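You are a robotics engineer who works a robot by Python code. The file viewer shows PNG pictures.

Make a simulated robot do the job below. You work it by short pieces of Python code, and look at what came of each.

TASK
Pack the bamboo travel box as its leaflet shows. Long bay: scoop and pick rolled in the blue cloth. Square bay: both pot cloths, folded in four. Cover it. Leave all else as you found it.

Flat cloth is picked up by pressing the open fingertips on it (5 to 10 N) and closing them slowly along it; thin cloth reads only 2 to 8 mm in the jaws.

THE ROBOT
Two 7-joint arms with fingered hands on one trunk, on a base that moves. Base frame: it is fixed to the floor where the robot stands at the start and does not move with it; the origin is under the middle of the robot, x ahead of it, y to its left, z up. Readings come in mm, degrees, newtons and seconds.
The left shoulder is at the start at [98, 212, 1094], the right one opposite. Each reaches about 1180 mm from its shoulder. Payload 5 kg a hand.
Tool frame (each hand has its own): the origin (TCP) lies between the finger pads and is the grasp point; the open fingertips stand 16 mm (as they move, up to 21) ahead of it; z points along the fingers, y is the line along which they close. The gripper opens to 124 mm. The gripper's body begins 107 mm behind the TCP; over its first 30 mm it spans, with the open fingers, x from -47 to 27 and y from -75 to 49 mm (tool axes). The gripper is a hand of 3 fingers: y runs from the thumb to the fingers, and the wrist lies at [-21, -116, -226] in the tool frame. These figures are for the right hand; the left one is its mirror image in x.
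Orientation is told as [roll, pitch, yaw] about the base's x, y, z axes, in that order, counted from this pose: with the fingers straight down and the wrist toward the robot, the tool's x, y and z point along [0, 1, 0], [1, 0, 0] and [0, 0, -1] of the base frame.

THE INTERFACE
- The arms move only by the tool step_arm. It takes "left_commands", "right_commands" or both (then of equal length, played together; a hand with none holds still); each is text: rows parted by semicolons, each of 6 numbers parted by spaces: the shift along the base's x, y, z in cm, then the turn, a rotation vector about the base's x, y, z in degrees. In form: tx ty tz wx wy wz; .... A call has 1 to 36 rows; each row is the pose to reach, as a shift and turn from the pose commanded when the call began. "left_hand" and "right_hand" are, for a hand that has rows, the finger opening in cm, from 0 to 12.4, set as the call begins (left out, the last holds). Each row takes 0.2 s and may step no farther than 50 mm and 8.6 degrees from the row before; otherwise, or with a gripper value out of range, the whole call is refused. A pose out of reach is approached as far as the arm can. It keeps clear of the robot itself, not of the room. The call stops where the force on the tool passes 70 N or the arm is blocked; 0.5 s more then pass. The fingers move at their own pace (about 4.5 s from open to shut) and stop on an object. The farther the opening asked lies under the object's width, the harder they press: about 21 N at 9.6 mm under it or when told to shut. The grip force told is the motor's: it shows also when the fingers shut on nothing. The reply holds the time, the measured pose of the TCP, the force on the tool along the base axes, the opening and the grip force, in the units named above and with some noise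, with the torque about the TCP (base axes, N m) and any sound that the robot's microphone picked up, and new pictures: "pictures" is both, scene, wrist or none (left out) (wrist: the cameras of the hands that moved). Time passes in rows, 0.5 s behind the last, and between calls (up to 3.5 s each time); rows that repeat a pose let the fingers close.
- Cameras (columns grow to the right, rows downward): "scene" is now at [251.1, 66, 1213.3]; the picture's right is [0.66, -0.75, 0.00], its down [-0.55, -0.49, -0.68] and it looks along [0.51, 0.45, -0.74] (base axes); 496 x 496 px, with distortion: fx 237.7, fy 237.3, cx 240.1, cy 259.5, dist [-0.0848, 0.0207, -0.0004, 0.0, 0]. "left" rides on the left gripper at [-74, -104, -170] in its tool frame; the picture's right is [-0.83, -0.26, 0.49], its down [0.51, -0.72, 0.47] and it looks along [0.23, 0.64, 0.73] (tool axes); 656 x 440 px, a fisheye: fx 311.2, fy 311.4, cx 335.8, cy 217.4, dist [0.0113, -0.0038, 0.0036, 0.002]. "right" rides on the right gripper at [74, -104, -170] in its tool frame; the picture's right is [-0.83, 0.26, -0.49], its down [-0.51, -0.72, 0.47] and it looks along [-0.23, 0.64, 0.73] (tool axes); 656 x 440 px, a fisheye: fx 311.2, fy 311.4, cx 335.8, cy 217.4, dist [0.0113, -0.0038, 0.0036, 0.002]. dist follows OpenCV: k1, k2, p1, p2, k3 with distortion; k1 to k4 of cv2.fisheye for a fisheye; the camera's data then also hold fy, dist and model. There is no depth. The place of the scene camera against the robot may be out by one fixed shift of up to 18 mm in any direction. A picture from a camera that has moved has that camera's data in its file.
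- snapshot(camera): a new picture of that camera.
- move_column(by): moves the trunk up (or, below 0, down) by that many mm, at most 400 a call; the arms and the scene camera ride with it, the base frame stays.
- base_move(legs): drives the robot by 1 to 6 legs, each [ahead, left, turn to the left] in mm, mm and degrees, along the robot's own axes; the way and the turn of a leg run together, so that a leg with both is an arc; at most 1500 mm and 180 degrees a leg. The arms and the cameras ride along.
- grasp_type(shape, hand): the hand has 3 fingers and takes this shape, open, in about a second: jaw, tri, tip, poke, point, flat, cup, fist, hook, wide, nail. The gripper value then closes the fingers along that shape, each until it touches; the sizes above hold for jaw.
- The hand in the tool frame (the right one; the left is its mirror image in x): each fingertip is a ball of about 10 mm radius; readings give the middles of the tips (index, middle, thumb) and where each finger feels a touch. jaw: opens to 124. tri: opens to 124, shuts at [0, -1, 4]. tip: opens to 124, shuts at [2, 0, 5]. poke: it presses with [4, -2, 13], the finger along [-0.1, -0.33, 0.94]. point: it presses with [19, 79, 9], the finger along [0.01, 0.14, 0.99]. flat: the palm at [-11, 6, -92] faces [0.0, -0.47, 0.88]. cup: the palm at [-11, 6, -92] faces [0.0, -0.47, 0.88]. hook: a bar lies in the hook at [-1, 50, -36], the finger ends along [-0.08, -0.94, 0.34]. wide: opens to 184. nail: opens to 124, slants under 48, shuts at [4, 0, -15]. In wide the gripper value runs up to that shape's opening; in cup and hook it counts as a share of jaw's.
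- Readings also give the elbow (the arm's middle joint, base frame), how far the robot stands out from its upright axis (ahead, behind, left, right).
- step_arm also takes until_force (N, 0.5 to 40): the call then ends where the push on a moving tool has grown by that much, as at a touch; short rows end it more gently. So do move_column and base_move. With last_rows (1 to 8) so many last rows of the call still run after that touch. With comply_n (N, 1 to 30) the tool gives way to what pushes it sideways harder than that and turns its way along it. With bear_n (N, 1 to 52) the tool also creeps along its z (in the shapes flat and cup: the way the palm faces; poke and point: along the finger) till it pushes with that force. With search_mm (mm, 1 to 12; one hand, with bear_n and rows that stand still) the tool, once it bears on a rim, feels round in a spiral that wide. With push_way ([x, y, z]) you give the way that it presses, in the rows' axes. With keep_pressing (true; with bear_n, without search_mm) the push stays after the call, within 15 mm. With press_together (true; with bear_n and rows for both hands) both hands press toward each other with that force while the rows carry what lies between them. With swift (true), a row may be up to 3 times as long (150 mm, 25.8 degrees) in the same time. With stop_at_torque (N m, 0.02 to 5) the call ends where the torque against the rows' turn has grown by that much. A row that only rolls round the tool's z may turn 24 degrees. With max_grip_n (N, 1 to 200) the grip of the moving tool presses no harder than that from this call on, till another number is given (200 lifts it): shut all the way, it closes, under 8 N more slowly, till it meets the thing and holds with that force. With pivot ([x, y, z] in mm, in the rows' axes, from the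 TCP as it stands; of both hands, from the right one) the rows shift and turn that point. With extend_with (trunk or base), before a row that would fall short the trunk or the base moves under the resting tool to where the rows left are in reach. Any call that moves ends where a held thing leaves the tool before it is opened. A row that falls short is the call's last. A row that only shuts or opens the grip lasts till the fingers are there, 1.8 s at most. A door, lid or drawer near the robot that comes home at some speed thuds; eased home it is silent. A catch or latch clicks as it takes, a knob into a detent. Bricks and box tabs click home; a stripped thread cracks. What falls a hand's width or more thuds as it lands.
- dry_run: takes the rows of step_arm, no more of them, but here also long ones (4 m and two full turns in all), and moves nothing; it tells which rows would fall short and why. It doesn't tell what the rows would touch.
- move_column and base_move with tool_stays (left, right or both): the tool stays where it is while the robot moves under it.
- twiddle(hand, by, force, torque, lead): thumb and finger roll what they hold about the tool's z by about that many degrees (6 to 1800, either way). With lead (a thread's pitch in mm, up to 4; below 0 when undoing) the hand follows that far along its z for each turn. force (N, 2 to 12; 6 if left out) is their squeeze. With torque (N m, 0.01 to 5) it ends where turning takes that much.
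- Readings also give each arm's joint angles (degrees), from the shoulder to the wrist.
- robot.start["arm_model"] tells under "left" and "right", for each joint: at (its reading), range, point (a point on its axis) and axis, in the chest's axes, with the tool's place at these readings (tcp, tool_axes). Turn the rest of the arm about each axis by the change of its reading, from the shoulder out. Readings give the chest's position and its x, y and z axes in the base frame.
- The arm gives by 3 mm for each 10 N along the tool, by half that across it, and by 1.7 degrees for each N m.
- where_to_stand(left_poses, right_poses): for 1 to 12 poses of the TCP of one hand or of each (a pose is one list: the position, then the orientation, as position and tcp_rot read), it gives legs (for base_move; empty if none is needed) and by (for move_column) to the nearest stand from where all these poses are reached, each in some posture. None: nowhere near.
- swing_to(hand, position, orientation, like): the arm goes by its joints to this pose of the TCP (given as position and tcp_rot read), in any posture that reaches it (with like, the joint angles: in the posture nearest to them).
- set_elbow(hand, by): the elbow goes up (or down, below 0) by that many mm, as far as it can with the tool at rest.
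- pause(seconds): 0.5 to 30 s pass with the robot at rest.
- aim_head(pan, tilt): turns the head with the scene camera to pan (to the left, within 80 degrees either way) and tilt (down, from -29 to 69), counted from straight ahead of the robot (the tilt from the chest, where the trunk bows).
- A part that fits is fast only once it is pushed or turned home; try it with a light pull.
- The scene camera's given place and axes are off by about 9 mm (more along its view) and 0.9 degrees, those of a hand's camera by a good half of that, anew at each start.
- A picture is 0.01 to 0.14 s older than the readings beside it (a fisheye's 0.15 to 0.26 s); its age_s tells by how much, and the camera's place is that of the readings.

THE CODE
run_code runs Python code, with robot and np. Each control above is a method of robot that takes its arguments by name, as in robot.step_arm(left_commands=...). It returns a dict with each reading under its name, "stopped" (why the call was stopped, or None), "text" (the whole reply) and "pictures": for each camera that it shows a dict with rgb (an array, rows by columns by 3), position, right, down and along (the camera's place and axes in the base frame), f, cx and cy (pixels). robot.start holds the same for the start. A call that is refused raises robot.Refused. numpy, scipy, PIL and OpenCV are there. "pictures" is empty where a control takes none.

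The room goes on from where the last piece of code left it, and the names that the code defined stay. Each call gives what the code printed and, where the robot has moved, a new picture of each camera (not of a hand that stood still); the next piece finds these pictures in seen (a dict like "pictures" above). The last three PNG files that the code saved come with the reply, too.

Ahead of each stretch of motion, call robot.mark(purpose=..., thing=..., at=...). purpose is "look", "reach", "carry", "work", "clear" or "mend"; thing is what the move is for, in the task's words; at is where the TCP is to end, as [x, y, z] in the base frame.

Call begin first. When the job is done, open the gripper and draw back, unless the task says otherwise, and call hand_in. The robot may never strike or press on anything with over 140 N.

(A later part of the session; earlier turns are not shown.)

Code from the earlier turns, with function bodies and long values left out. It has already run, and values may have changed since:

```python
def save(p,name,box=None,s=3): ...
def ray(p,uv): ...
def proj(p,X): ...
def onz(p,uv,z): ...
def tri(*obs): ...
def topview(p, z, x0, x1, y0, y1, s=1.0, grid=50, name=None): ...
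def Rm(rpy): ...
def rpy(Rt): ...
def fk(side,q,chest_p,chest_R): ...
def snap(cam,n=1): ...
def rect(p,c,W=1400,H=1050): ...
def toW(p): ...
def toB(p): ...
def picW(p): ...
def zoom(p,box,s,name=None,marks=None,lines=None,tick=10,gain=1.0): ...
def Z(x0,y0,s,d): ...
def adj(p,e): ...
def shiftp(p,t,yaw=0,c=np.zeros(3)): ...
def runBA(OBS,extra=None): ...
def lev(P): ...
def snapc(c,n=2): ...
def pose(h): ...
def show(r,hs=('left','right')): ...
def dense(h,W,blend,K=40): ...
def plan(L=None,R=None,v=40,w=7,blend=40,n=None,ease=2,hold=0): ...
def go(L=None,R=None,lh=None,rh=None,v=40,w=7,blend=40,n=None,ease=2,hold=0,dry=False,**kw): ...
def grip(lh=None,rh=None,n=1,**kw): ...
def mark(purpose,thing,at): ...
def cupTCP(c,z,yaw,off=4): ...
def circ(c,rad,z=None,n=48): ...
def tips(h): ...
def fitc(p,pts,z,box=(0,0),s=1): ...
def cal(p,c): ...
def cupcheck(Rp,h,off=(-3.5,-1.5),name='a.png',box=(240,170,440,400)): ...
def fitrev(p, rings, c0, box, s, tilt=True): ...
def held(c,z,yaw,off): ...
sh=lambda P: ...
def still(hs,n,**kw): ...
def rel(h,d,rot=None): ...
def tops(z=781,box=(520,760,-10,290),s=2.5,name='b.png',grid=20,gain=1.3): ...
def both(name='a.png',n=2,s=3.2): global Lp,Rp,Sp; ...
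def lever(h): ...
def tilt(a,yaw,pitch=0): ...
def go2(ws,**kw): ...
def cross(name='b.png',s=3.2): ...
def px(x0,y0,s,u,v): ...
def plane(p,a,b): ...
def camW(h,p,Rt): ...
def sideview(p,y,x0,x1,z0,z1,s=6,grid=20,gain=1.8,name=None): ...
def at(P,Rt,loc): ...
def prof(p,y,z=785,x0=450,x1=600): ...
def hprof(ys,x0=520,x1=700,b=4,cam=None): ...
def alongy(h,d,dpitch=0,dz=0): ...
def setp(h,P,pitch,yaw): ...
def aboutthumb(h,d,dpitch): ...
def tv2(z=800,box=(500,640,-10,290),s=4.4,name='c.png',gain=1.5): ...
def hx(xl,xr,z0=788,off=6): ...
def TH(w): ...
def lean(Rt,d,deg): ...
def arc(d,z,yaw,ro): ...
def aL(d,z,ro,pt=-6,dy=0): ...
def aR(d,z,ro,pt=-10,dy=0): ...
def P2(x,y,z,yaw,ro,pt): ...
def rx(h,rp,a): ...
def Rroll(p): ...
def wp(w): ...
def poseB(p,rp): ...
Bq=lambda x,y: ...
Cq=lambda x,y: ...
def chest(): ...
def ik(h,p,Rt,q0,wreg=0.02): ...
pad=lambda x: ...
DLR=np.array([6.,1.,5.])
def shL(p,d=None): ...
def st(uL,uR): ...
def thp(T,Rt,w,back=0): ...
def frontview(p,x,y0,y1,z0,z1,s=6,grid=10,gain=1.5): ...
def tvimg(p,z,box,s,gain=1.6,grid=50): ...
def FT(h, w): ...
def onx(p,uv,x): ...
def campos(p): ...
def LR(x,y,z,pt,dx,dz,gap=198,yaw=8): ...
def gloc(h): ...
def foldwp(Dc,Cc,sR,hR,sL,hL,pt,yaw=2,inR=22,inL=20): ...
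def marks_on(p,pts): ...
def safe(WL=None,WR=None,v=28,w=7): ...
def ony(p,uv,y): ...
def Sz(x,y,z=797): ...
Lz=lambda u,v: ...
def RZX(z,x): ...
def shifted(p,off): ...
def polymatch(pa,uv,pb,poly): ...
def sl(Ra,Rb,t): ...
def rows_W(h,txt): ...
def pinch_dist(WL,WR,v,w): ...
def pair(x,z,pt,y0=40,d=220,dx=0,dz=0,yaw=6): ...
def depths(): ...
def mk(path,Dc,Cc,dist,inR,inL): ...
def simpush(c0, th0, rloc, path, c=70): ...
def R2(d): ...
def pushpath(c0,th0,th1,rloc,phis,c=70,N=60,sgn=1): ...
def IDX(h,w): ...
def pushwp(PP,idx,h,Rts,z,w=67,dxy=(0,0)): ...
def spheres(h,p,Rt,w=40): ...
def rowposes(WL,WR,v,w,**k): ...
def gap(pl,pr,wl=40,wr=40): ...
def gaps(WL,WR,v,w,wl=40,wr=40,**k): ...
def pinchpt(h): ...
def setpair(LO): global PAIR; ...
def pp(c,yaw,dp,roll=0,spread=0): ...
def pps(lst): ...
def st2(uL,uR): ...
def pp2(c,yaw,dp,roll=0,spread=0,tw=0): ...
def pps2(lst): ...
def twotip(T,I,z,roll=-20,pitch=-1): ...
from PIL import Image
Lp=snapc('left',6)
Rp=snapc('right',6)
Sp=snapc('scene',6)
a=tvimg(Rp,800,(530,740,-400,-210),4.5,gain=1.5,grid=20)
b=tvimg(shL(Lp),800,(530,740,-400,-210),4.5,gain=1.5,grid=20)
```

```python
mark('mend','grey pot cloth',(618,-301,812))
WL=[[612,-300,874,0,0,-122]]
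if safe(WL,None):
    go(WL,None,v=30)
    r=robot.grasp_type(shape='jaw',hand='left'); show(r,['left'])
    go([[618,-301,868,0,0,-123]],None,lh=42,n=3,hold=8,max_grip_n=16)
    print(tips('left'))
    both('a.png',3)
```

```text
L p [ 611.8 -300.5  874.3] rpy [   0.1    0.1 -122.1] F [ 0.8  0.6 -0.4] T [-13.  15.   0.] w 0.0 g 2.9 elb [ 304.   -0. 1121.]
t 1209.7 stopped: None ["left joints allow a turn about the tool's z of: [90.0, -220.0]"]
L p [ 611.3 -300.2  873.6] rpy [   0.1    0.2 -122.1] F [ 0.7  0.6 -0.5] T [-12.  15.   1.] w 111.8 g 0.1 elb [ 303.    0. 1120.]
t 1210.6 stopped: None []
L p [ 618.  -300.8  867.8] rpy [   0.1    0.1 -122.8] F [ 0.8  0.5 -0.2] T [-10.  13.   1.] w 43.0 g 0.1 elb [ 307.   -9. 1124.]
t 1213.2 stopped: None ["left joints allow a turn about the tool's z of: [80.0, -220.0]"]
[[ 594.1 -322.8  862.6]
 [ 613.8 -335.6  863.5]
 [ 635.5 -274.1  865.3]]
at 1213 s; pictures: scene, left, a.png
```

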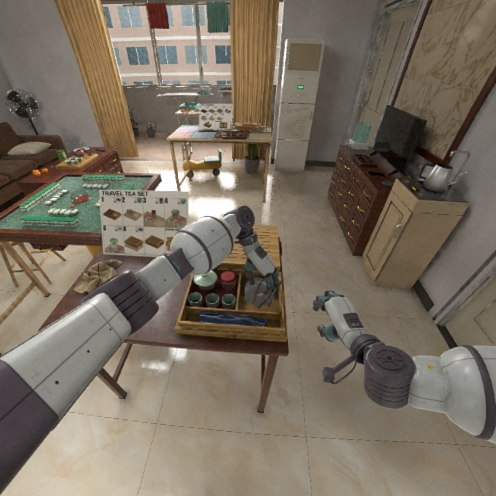

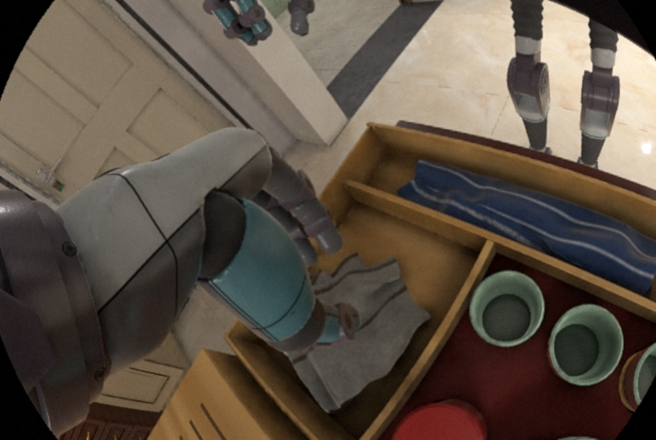

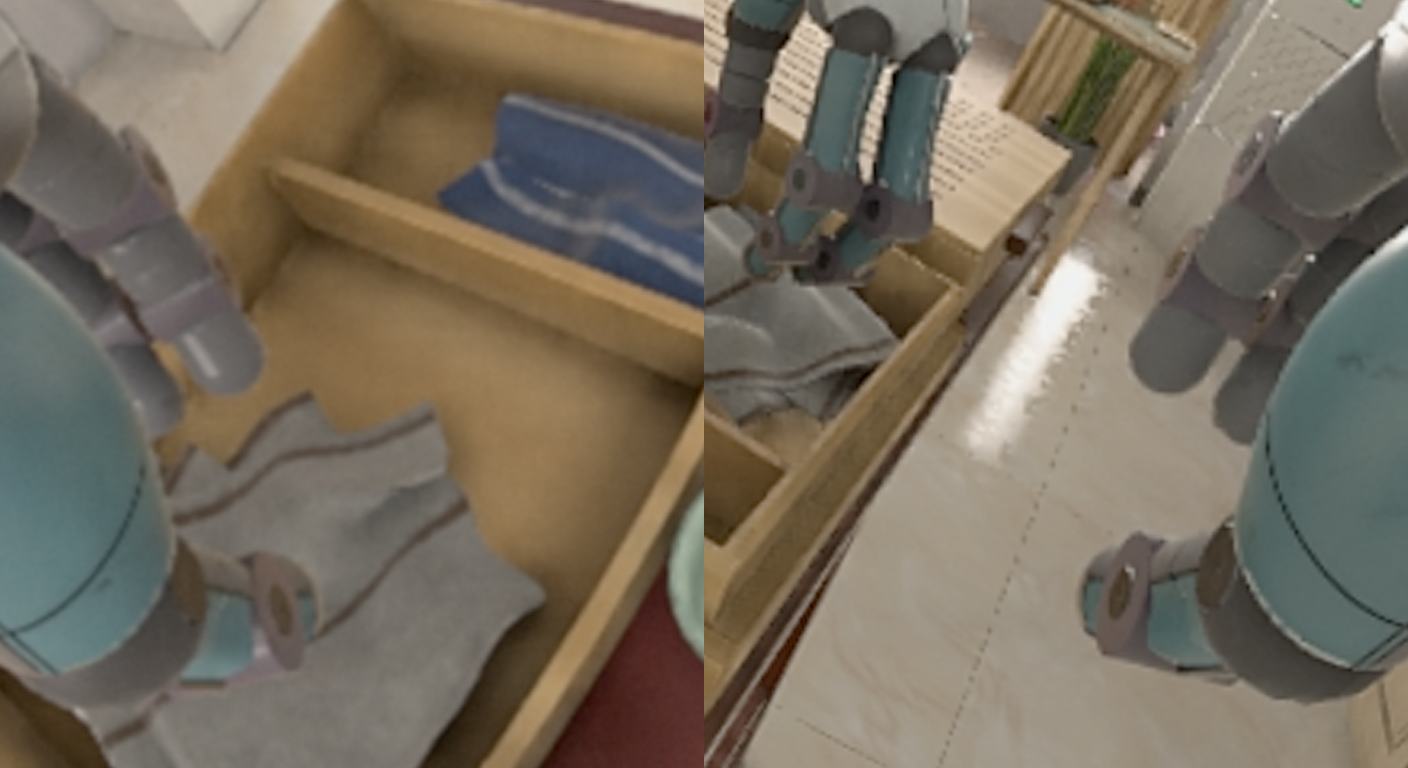

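```python
mark('mend','grey pot cloth',(618,-301,812))
go([[618,-301,826,0,0,-123]],None,v=25)
go([[618,-301,805,0,0,-123]],None,v=3,until_force=4)
print(tips('left'))
still(['left'],12,lh=0,bear_n=5,push_way=[0,0,-1],max_grip_n=16)
print(tips('left'))
both('a.png',3)
```

```text
L p [ 617.8 -300.9  826.5] rpy [  -0.3   -0.2 -123.3] F [ 0.8  0.4 -0.2] T [-9. 14. -1.] w 43.9 g 0.0 elb [ 305.  -28. 1117.]
t 1214.5 stopped: None ["left joints allow a turn about the tool's z of: [40.0, -230.0]"]
L p [ 618.9 -301.7  811.4] rpy [   0.2    0.1 -123.3] F [0.6 0.7 1.1] T [-13.  12.   1.] w 40.6 g 4.9 elb [ 303.  -33. 1113.]
t 1216.8 stopped: stopped in row 9 (left hand): the force on the tool changed by as much as was asked; the commanded pose now lies on the row's line, as far along as the tool got ["left joints allow a turn about the tool's z of: [30.0, -260.0]", "stopped in row 9 (left hand): the force on the tool changed by as much as was asked; the commanded pose now lies on the row's line, as far along as the tool got"]
[[ 597.1 -320.7  805.4]
 [ 614.6 -335.   807.8]
 [ 633.5 -279.1  808.8]]
L p [ 617.9 -302.3  809.6] rpy [   0.3   -0.1 -122.8] F [ 0.2 -0.9  4.8] T [-9. 15. -1.] w 10.7 g 16.0 elb [ 302.  -32. 1111.]
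t 1220.5 stopped: None ["left joints allow a turn about the tool's z of: [30.0, -260.0]"]
[[ 605.  -308.3  805. ]
 [ 624.2 -320.5  806.8]
 [ 621.6 -295.2  808.5]]
at 1221 s; pictures: scene, left, a.png
```

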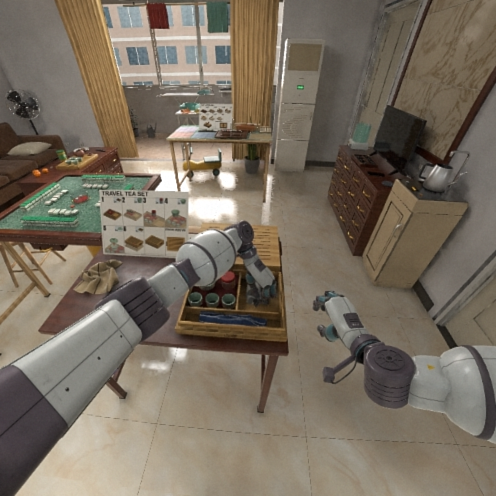

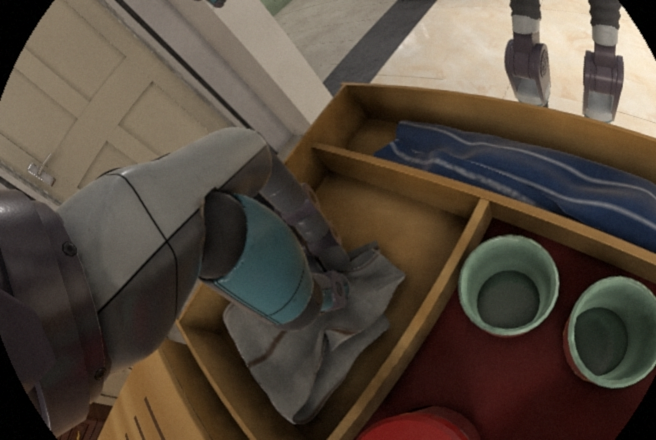

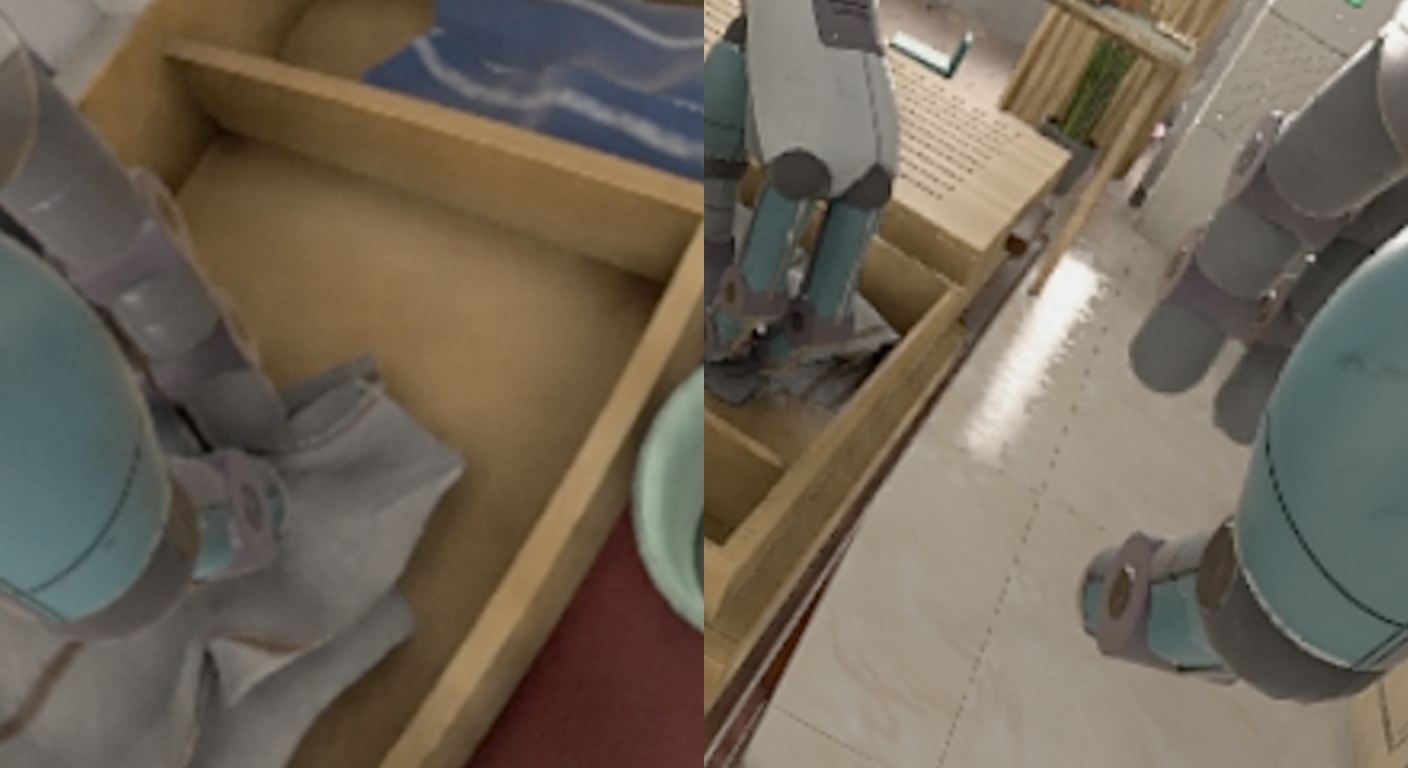

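```python
mark('mend','grey pot cloth',(612,-300,1010))
WL=[[618,-302,860,0,0,-123],[612,-300,1010,0,0,-100]]
if safe(WL,None):
    go(WL,None,v=[12,26])
both('a.png',3)
Image.fromarray(zoom(Sp,(190,190,330,350),6,gain=1.5,tick=0)).save('s.png')
Image.fromarray(zoom(Rp,(60,30,330,330),3,gain=1.5,tick=0)).save('r.png')
```

```text
L p [ 612.5 -298.2 1006.6] rpy [  -0.2    0.2 -100.2] F [ 0.6  0.3 -0.7] T [-9. 12. -2.] w 9.8 g 16.2 elb [ 298.   54. 1133.]
t 1223.5 stopped: None ["left joints allow a turn about the tool's z of: [120.0, -140.0]"]
at 1225 s; pictures: scene, left, a.png, s.png, r.png
```

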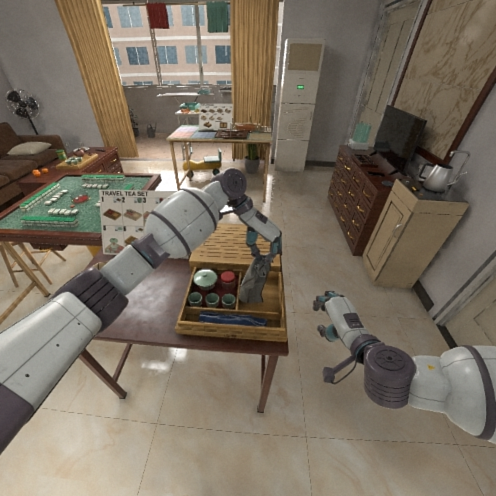

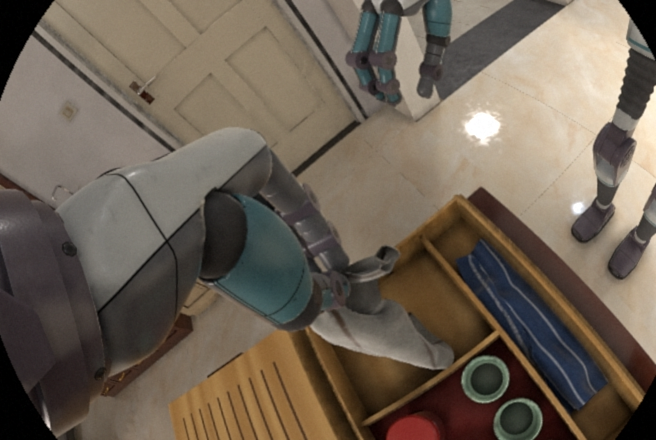

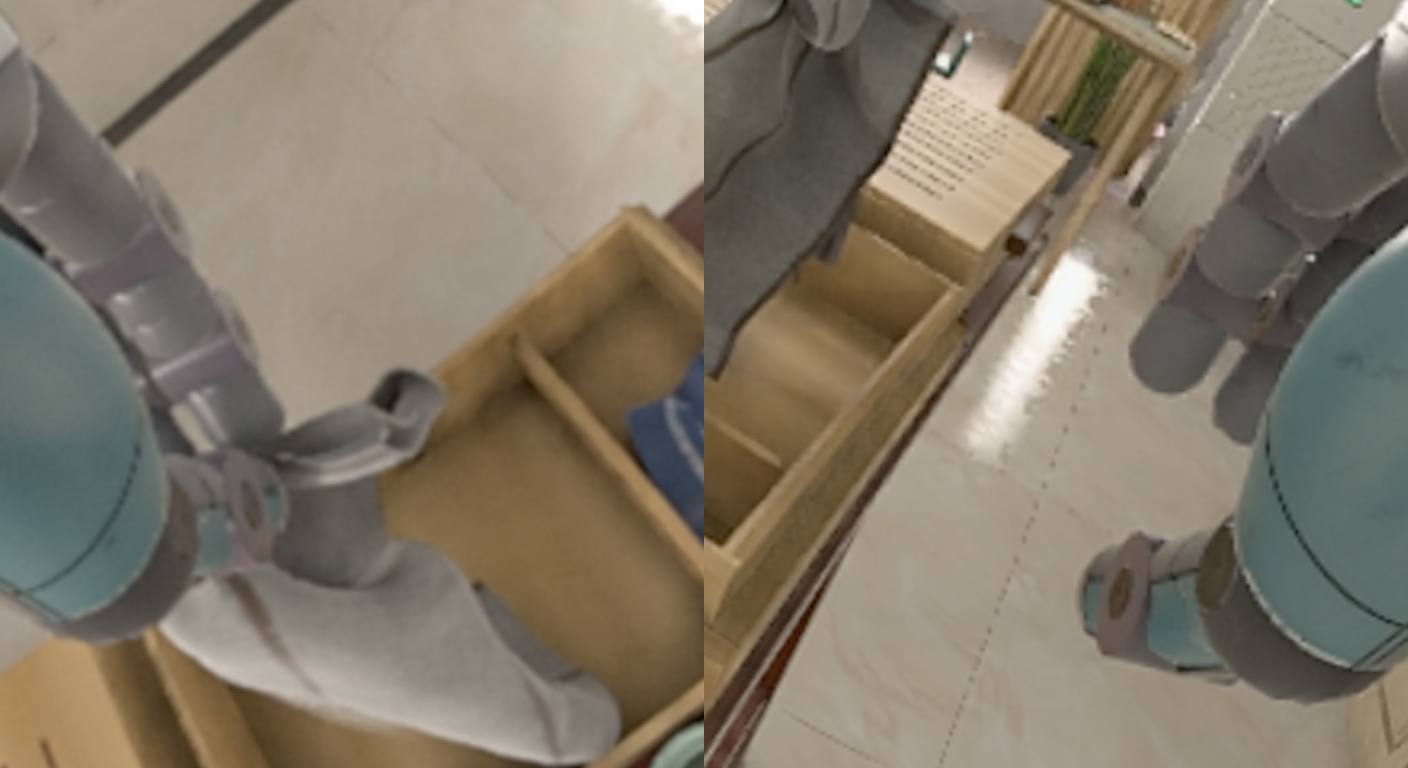

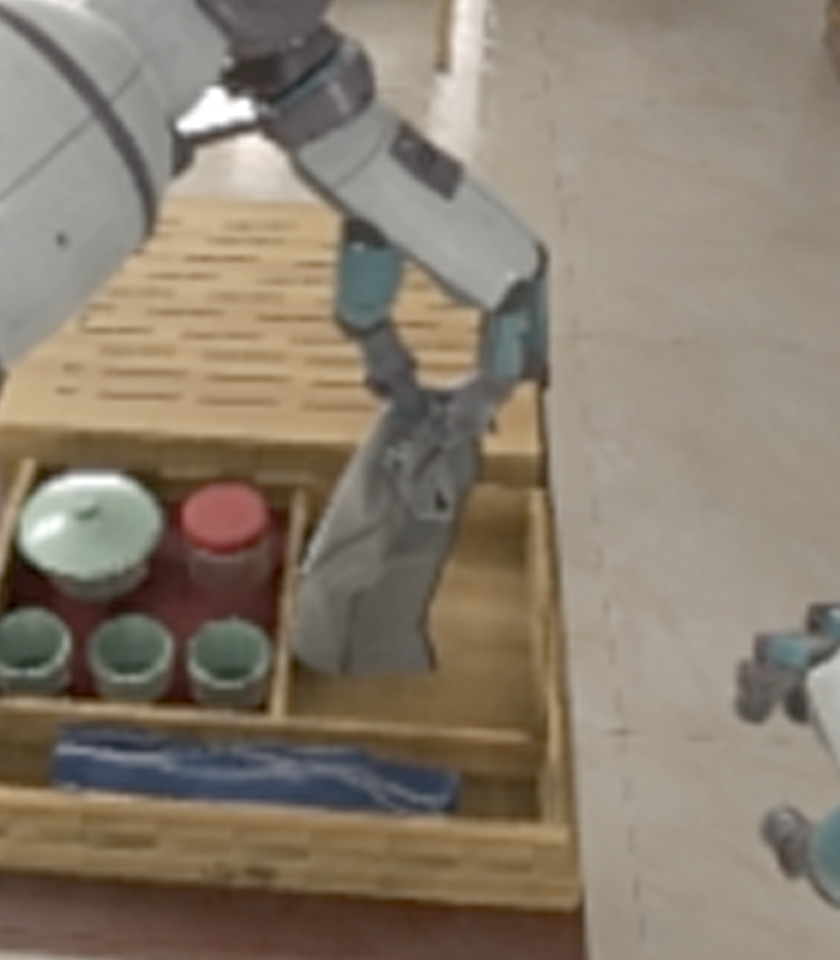

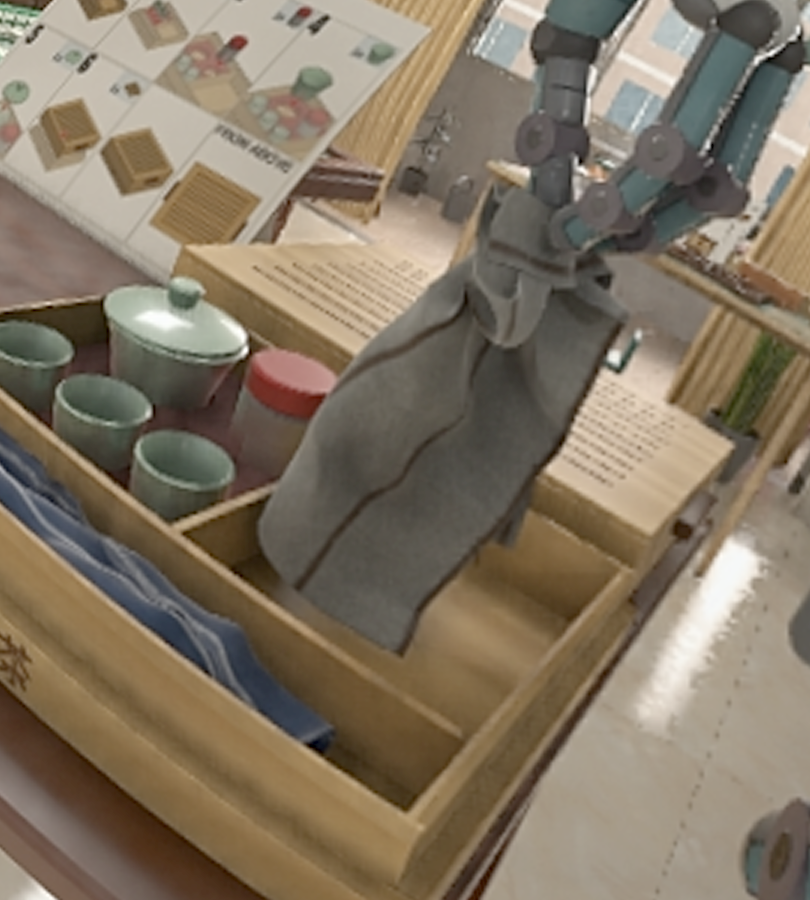

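```python
Sq=shifted(Sp,np.array([6.,0,0]))
print(tri((Rp,(194,248.3)),(Sq,(262.5,301.3))))
print(tri((Rp,(159,226)),(Sq,(247.2,301.7))))
```

```text
(array([ 599.4, -316. ,  790. ]), array([1.1, 1.1]))
(array([ 587.4, -258. ,  796.6]), array([1.3, 1.3]))
at 1225 s; pictures: none, as the robot has not moved
```

```python
mark('mend','grey pot cloth',(530,140,1125))
WL=[[610,-296,1095,0,0,-100],[530,-220,1125,0,0,-100]]
if safe(WL,None):
    go(WL,None,v=26,blend=20)
    r=robot.base_move(legs=[[0,360,0]]); show(r)
both('a.png',3)
Image.fromarray(zoom(Sp,(170,150,350,370),4.5,gain=1.5,tick=10)).save('s.png')
Image.fromarray(zoom(Rp,(60,0,360,300),3,gain=1.5,tick=20)).save('r.png')
```

```text
L p [ 529.7 -221.  1125.6] rpy [  0.2  -0.3 -99.8] F [ 0.7  0.5 -0.5] T [-12.  15.  -3.] w 9.8 g 15.9 elb [ 267.  147. 1152.]
t 1227.2 stopped: None ["left joints allow a turn about the tool's z of: [130.0, -200.0]"]
L p [ 526.9  143.8 1125.4] rpy [  0.1  -0.3 -99.6] F [ 0.5  0.5 -0.7] T [-14.  11.  -1.] w 9.8 g 16.3 elb [ 264.  510. 1152.]
R p [ 428.7 -105.5  951.2] rpy [  3.8 -31.9   6.3] F [ 1.1 -0.3 -0.9] T [ 6. -1. 14.] w 34.9 g 0.1 elb [  83. -556. 1241.]
t 1231.0 stopped: None []
at 1231 s; pictures: scene, right, left, a.png, s.png, r.png
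```

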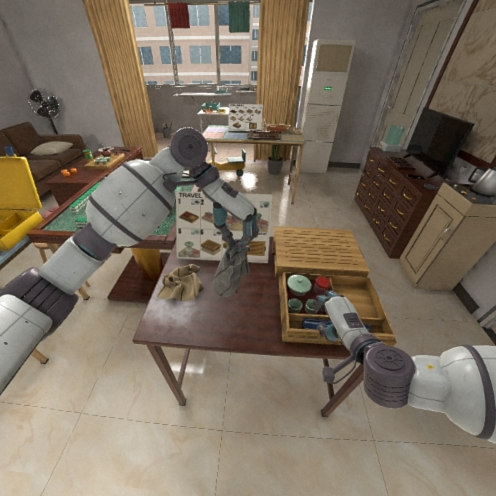

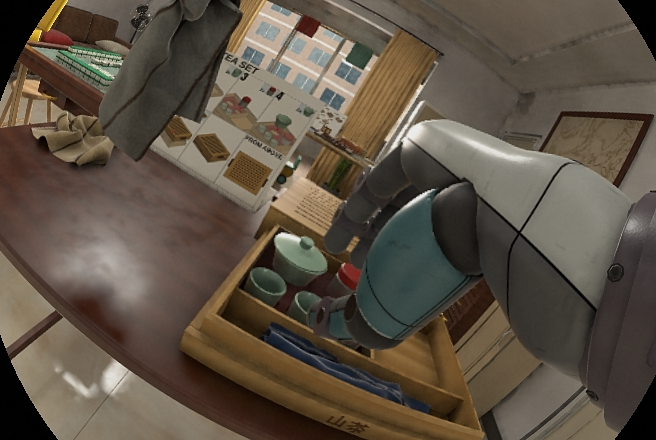

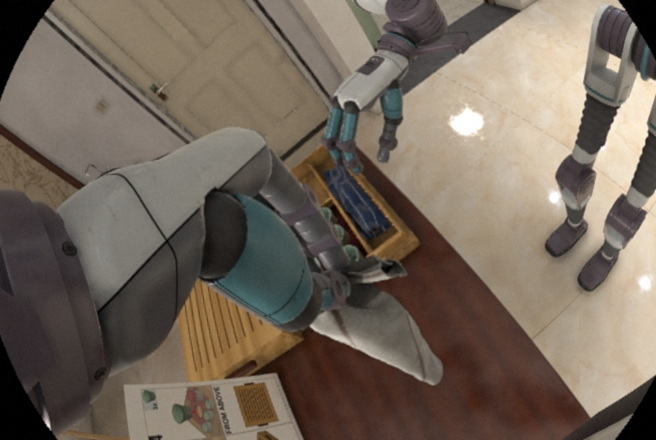

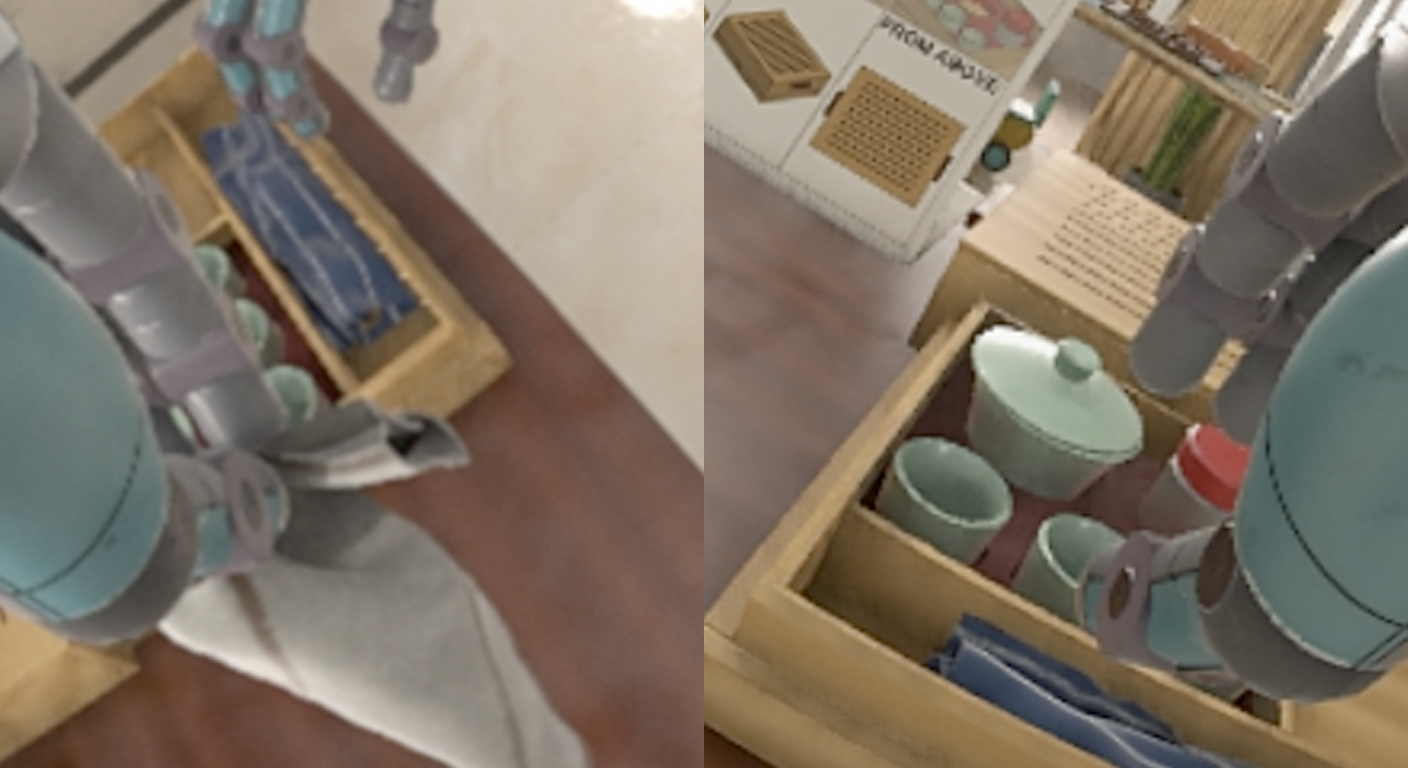

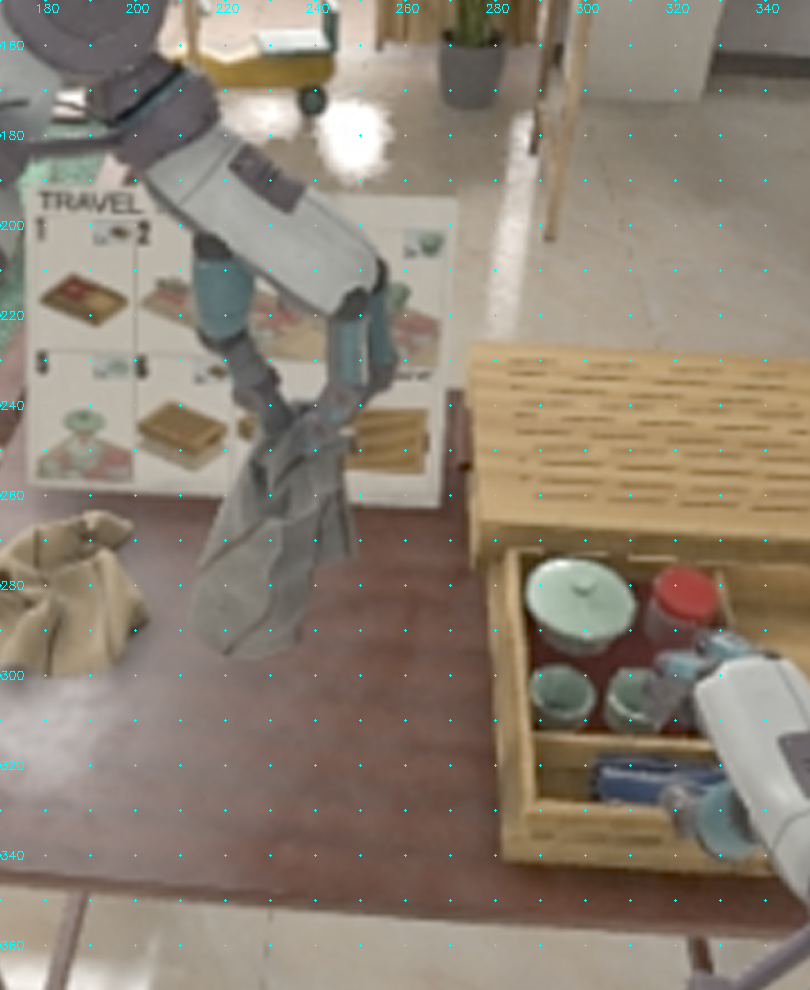

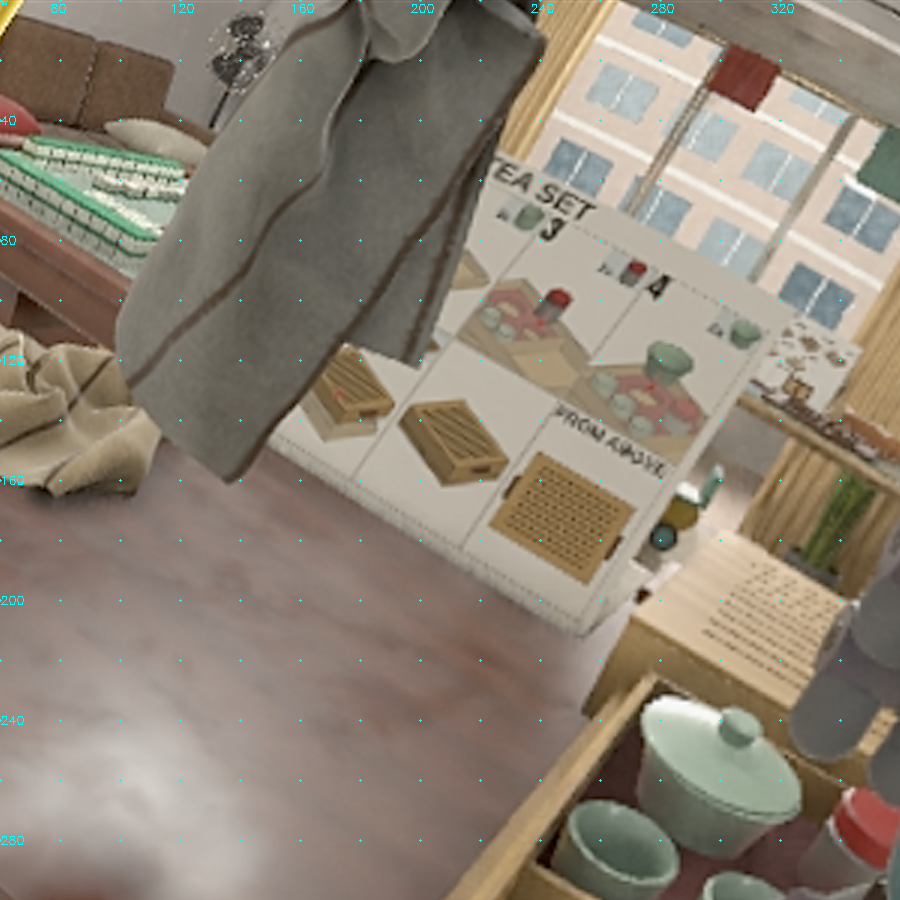

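```python
Rp=snapc('right',5); Sp=snapc('scene',6)
Image.fromarray(zoom(Sp,(205,235,260,305),14,gain=1.7,tick=10)).save('s.png')
Sq=shifted(Sp,np.array([6.,0,0]))
print(tri((Rp,(137,161)),(Sq,(236,293))))
print(tri((Rp,(103,129)),(Sq,(222,296))))
print(tri((Rp,(199,122)),(Sq,(249,274))))
print(tri((Rp,(175,114)),(Sq,(239.5,277))))
```

```text
(array([547.6, 146. , 884.4]), array([4., 4.]))
(array([511.2, 186.7, 910.4]), array([2.3, 2.3]))
(array([577.1, 103.1, 955.2]), array([0.3, 0.3]))
(array([564.9, 132.9, 951.6]), array([0.4, 0.4]))
at 1231 s; pictures: s.png
```

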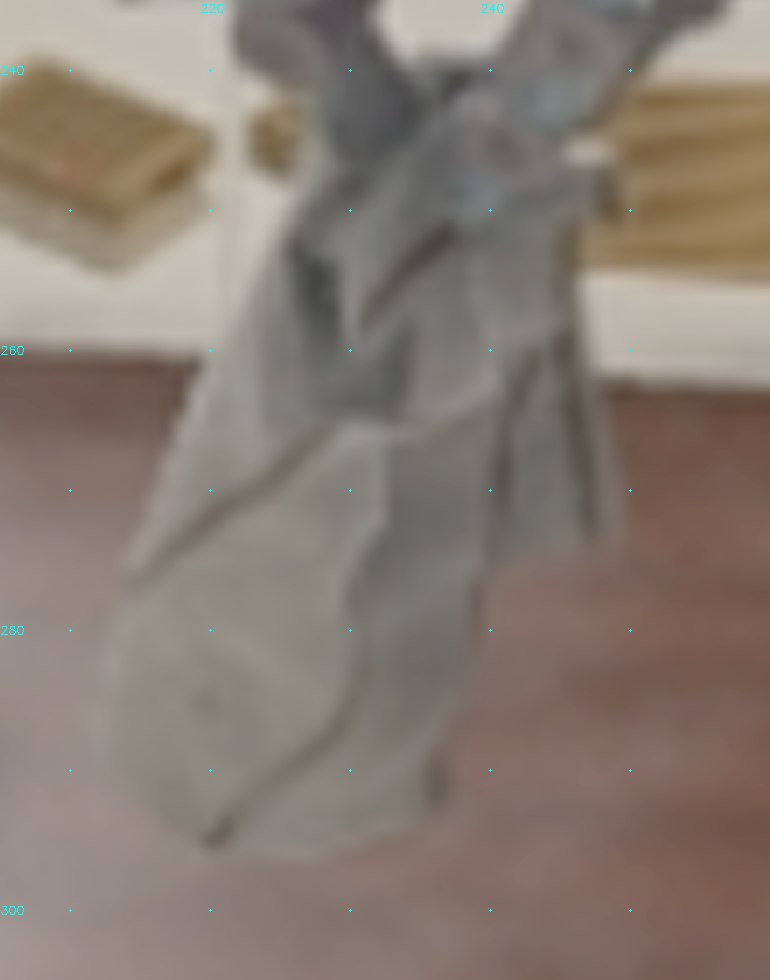

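```python
WL=[[527,144,1175,0,0,-128]]
Rt=Rm([85,0,12])
WR=[[470,-30,975,45,-15,10],(np.array([543,140,952.])-75*Rt[:,2],Rt)]
WL=[[527,144,1165,0,0,-120],[527,144,1175,0,0,-128]]
print(gaps(WL,WR,30,7,10,50)[-3:])
if safe(WL,WR,30,7):
    mark('mend','grey pot cloth corner',WR[-1][0])
    go(WL,WR,rh=46,v=30)
both('a.png',4)
Image.fromarray(zoom(Sp,(190,200,300,320),8,gain=1.7,tick=10)).save('s.png')
Image.fromarray(zoom(Rp,(150,100,400,350),3.6,gain=1.6,tick=20)).save('r.png')
```

```text
[(188, 10, 9), (191, 10, 9), (193, 10, 9)]
L p [ 526.9  143.4 1175.7] rpy [   0.1    0.1 -127.8] F [ 0.5  0.4 -0.5] T [-9. 11.  1.] w 9.6 g 15.8 elb [ 309.  499. 1239.]
R p [559.   66.4 959. ] rpy [85.1  0.  12.2] F [ 2.7  1.5 -0.9] T [18. -6. 39.] w 42.3 g 0.1 elb [ 178. -439. 1127.]
t 1234.8 stopped: None ["left joints allow a turn about the tool's z of: [100.0, -230.0]", "right joints allow a turn about the tool's z of: [50.0, -110.0]"]
at 1235 s; pictures: scene, right, left, a.png, s.png, r.png
```

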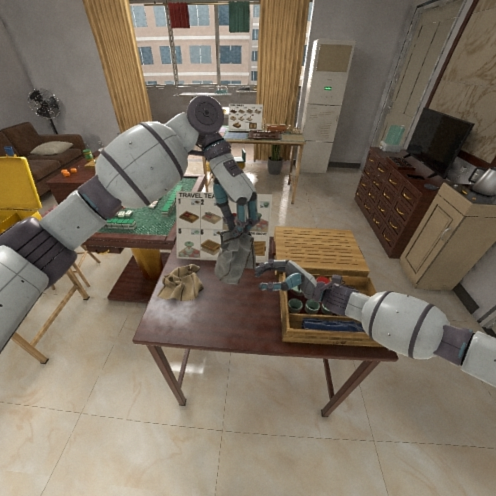

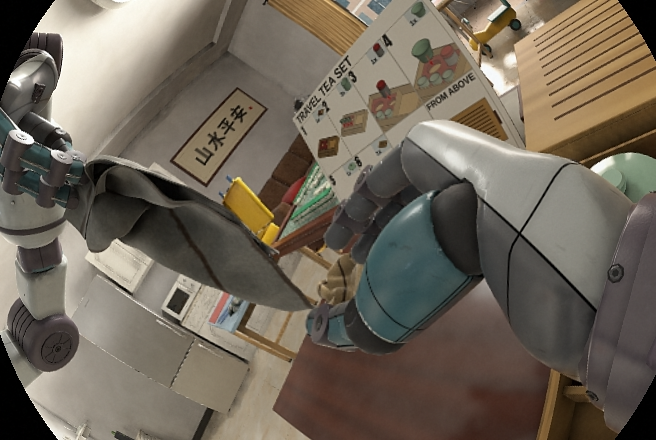

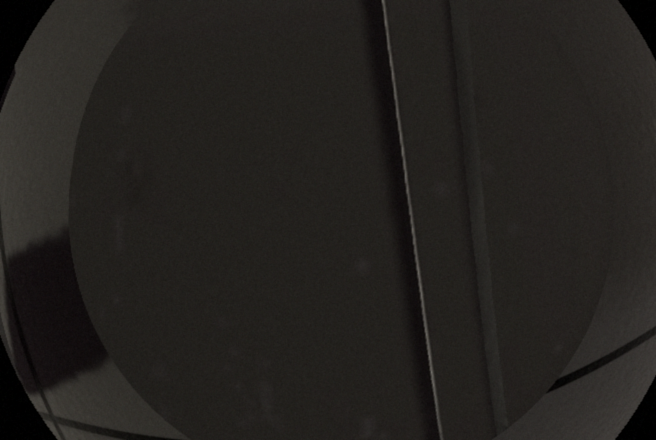

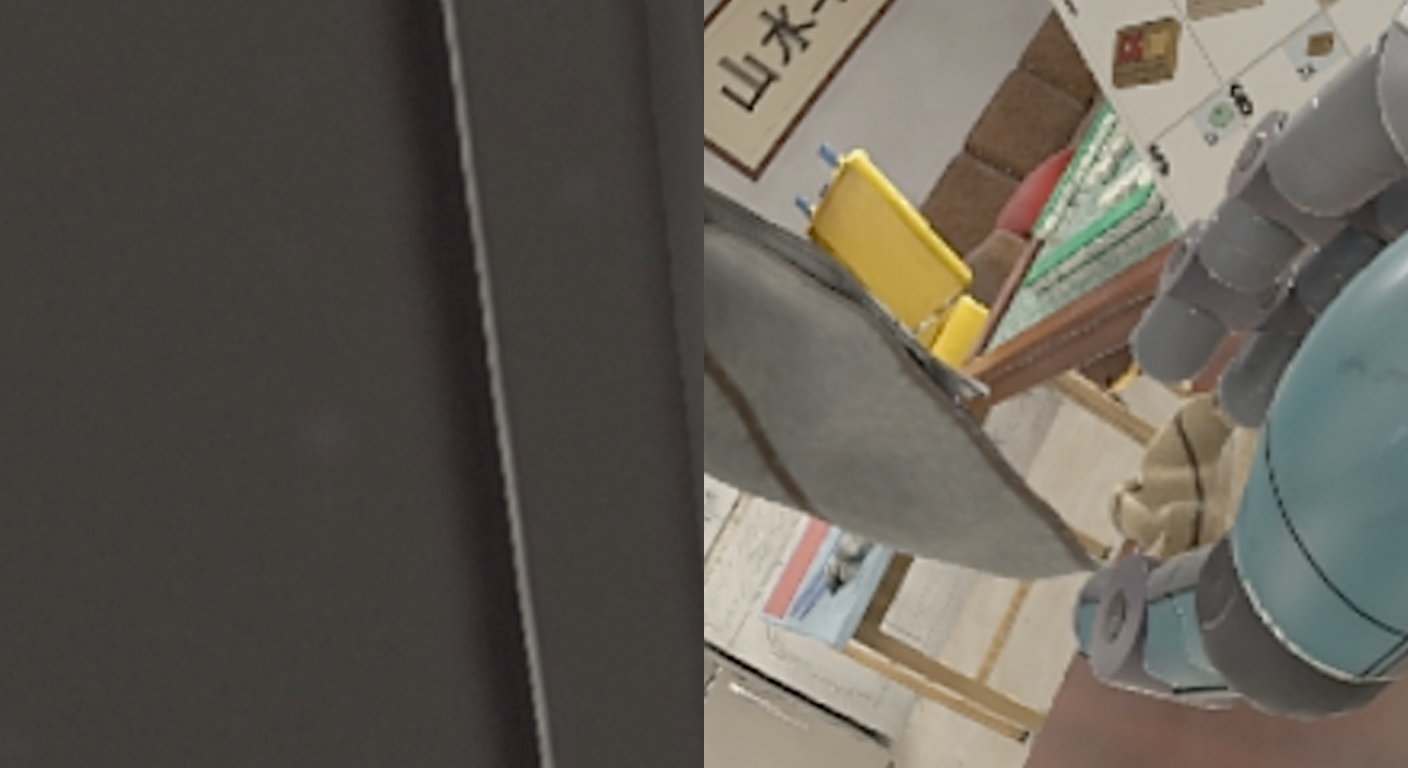

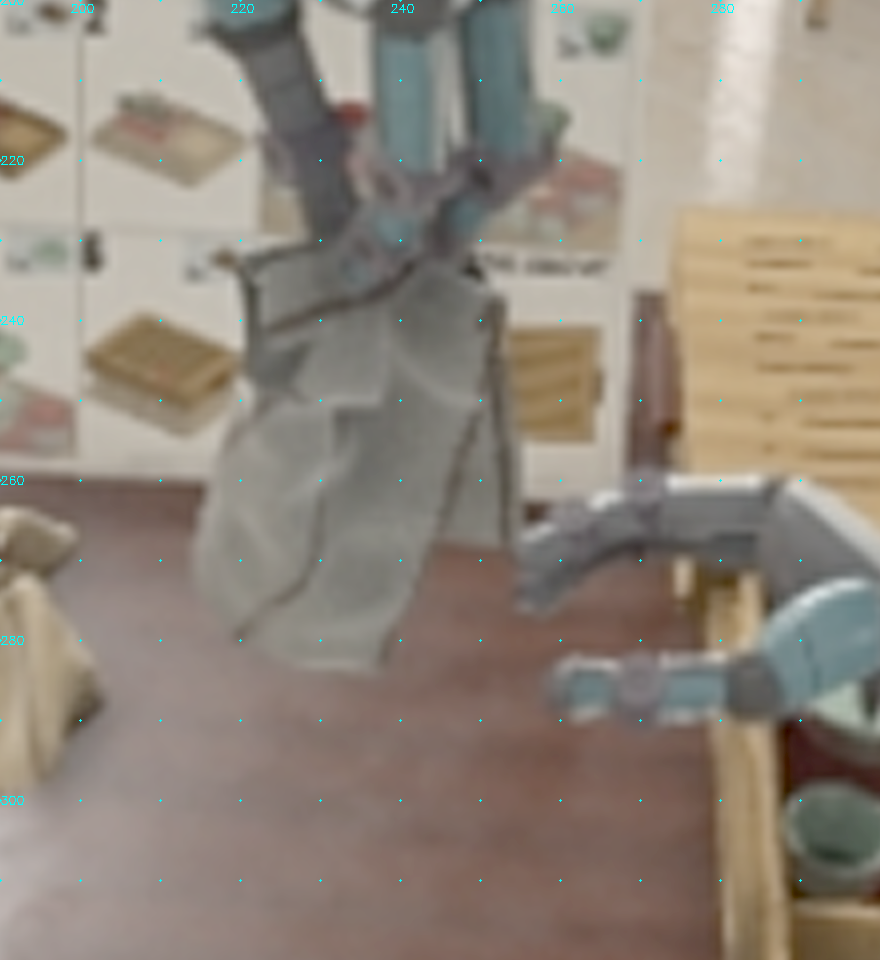

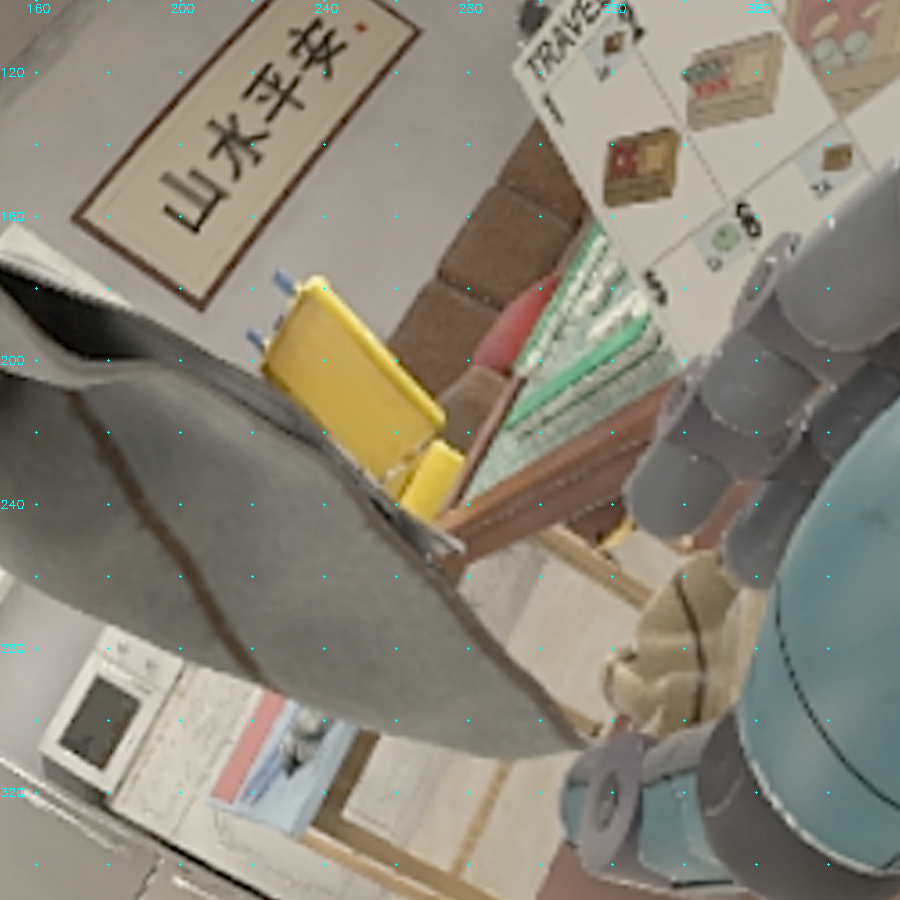

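```python
Sq=shifted(Sp,np.array([6.,0,0]))
print(tri((Rp,(314,307)),(Sq,(237.5,284))))
print(tri((Rp,(222,290)),(Sq,(219.5,279.3))))
print(tri((Rp,(279,252)),(Sq,(254.5,268.5))))
print(tips('right')); print(proj(Sq,tips('right')))
```

```text
(array([547.9, 138.6, 935.5]), array([0.1, 0.1]))
(array([ 518.6,  188.9, 1001.4]), array([11.7, 11.7]))
(array([558. ,  86.5, 999.8]), array([0.7, 0.7]))
[[589.2  79.1 967.3]
 [590.5  76.9 943.3]
 [525.   62.7 958.8]]
[[256.6 269.3]
 [256.9 274.2]
 [261.1 286. ]]
at 1235 s; pictures: none, as the robot has not moved
```

```python
Rt=Rm([85,0,14])
WR=[(np.array([545,145,953.]),Rt)]
if safe(None,WR):
    mark('mend','grey pot cloth corner',WR[-1][0])
    go(None,WR,v=16,rh=36)
    Rp=snapc('right',3); Image.fromarray(zoom(Rp,(200,170,400,370),4,gain=1.6,tick=0)).save('r0.png')
    Sp=snapc('scene',4); Image.fromarray(zoom(Sp,(200,240,290,310),10,gain=1.7,tick=0)).save('s.png')
```

```text
R p [545.  145.6 952. ] rpy [84.7  0.1 13.9] F [ 3.3  1.5 -0.8] T [16. -4. 49.] w 35.4 g 0.0 elb [ 198. -400. 1107.]
t 1237.2 stopped: None ["right joints allow a turn about the tool's z of: [50.0, -110.0]"]
at 1237 s; pictures: scene, right, r0.png, s.png
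```

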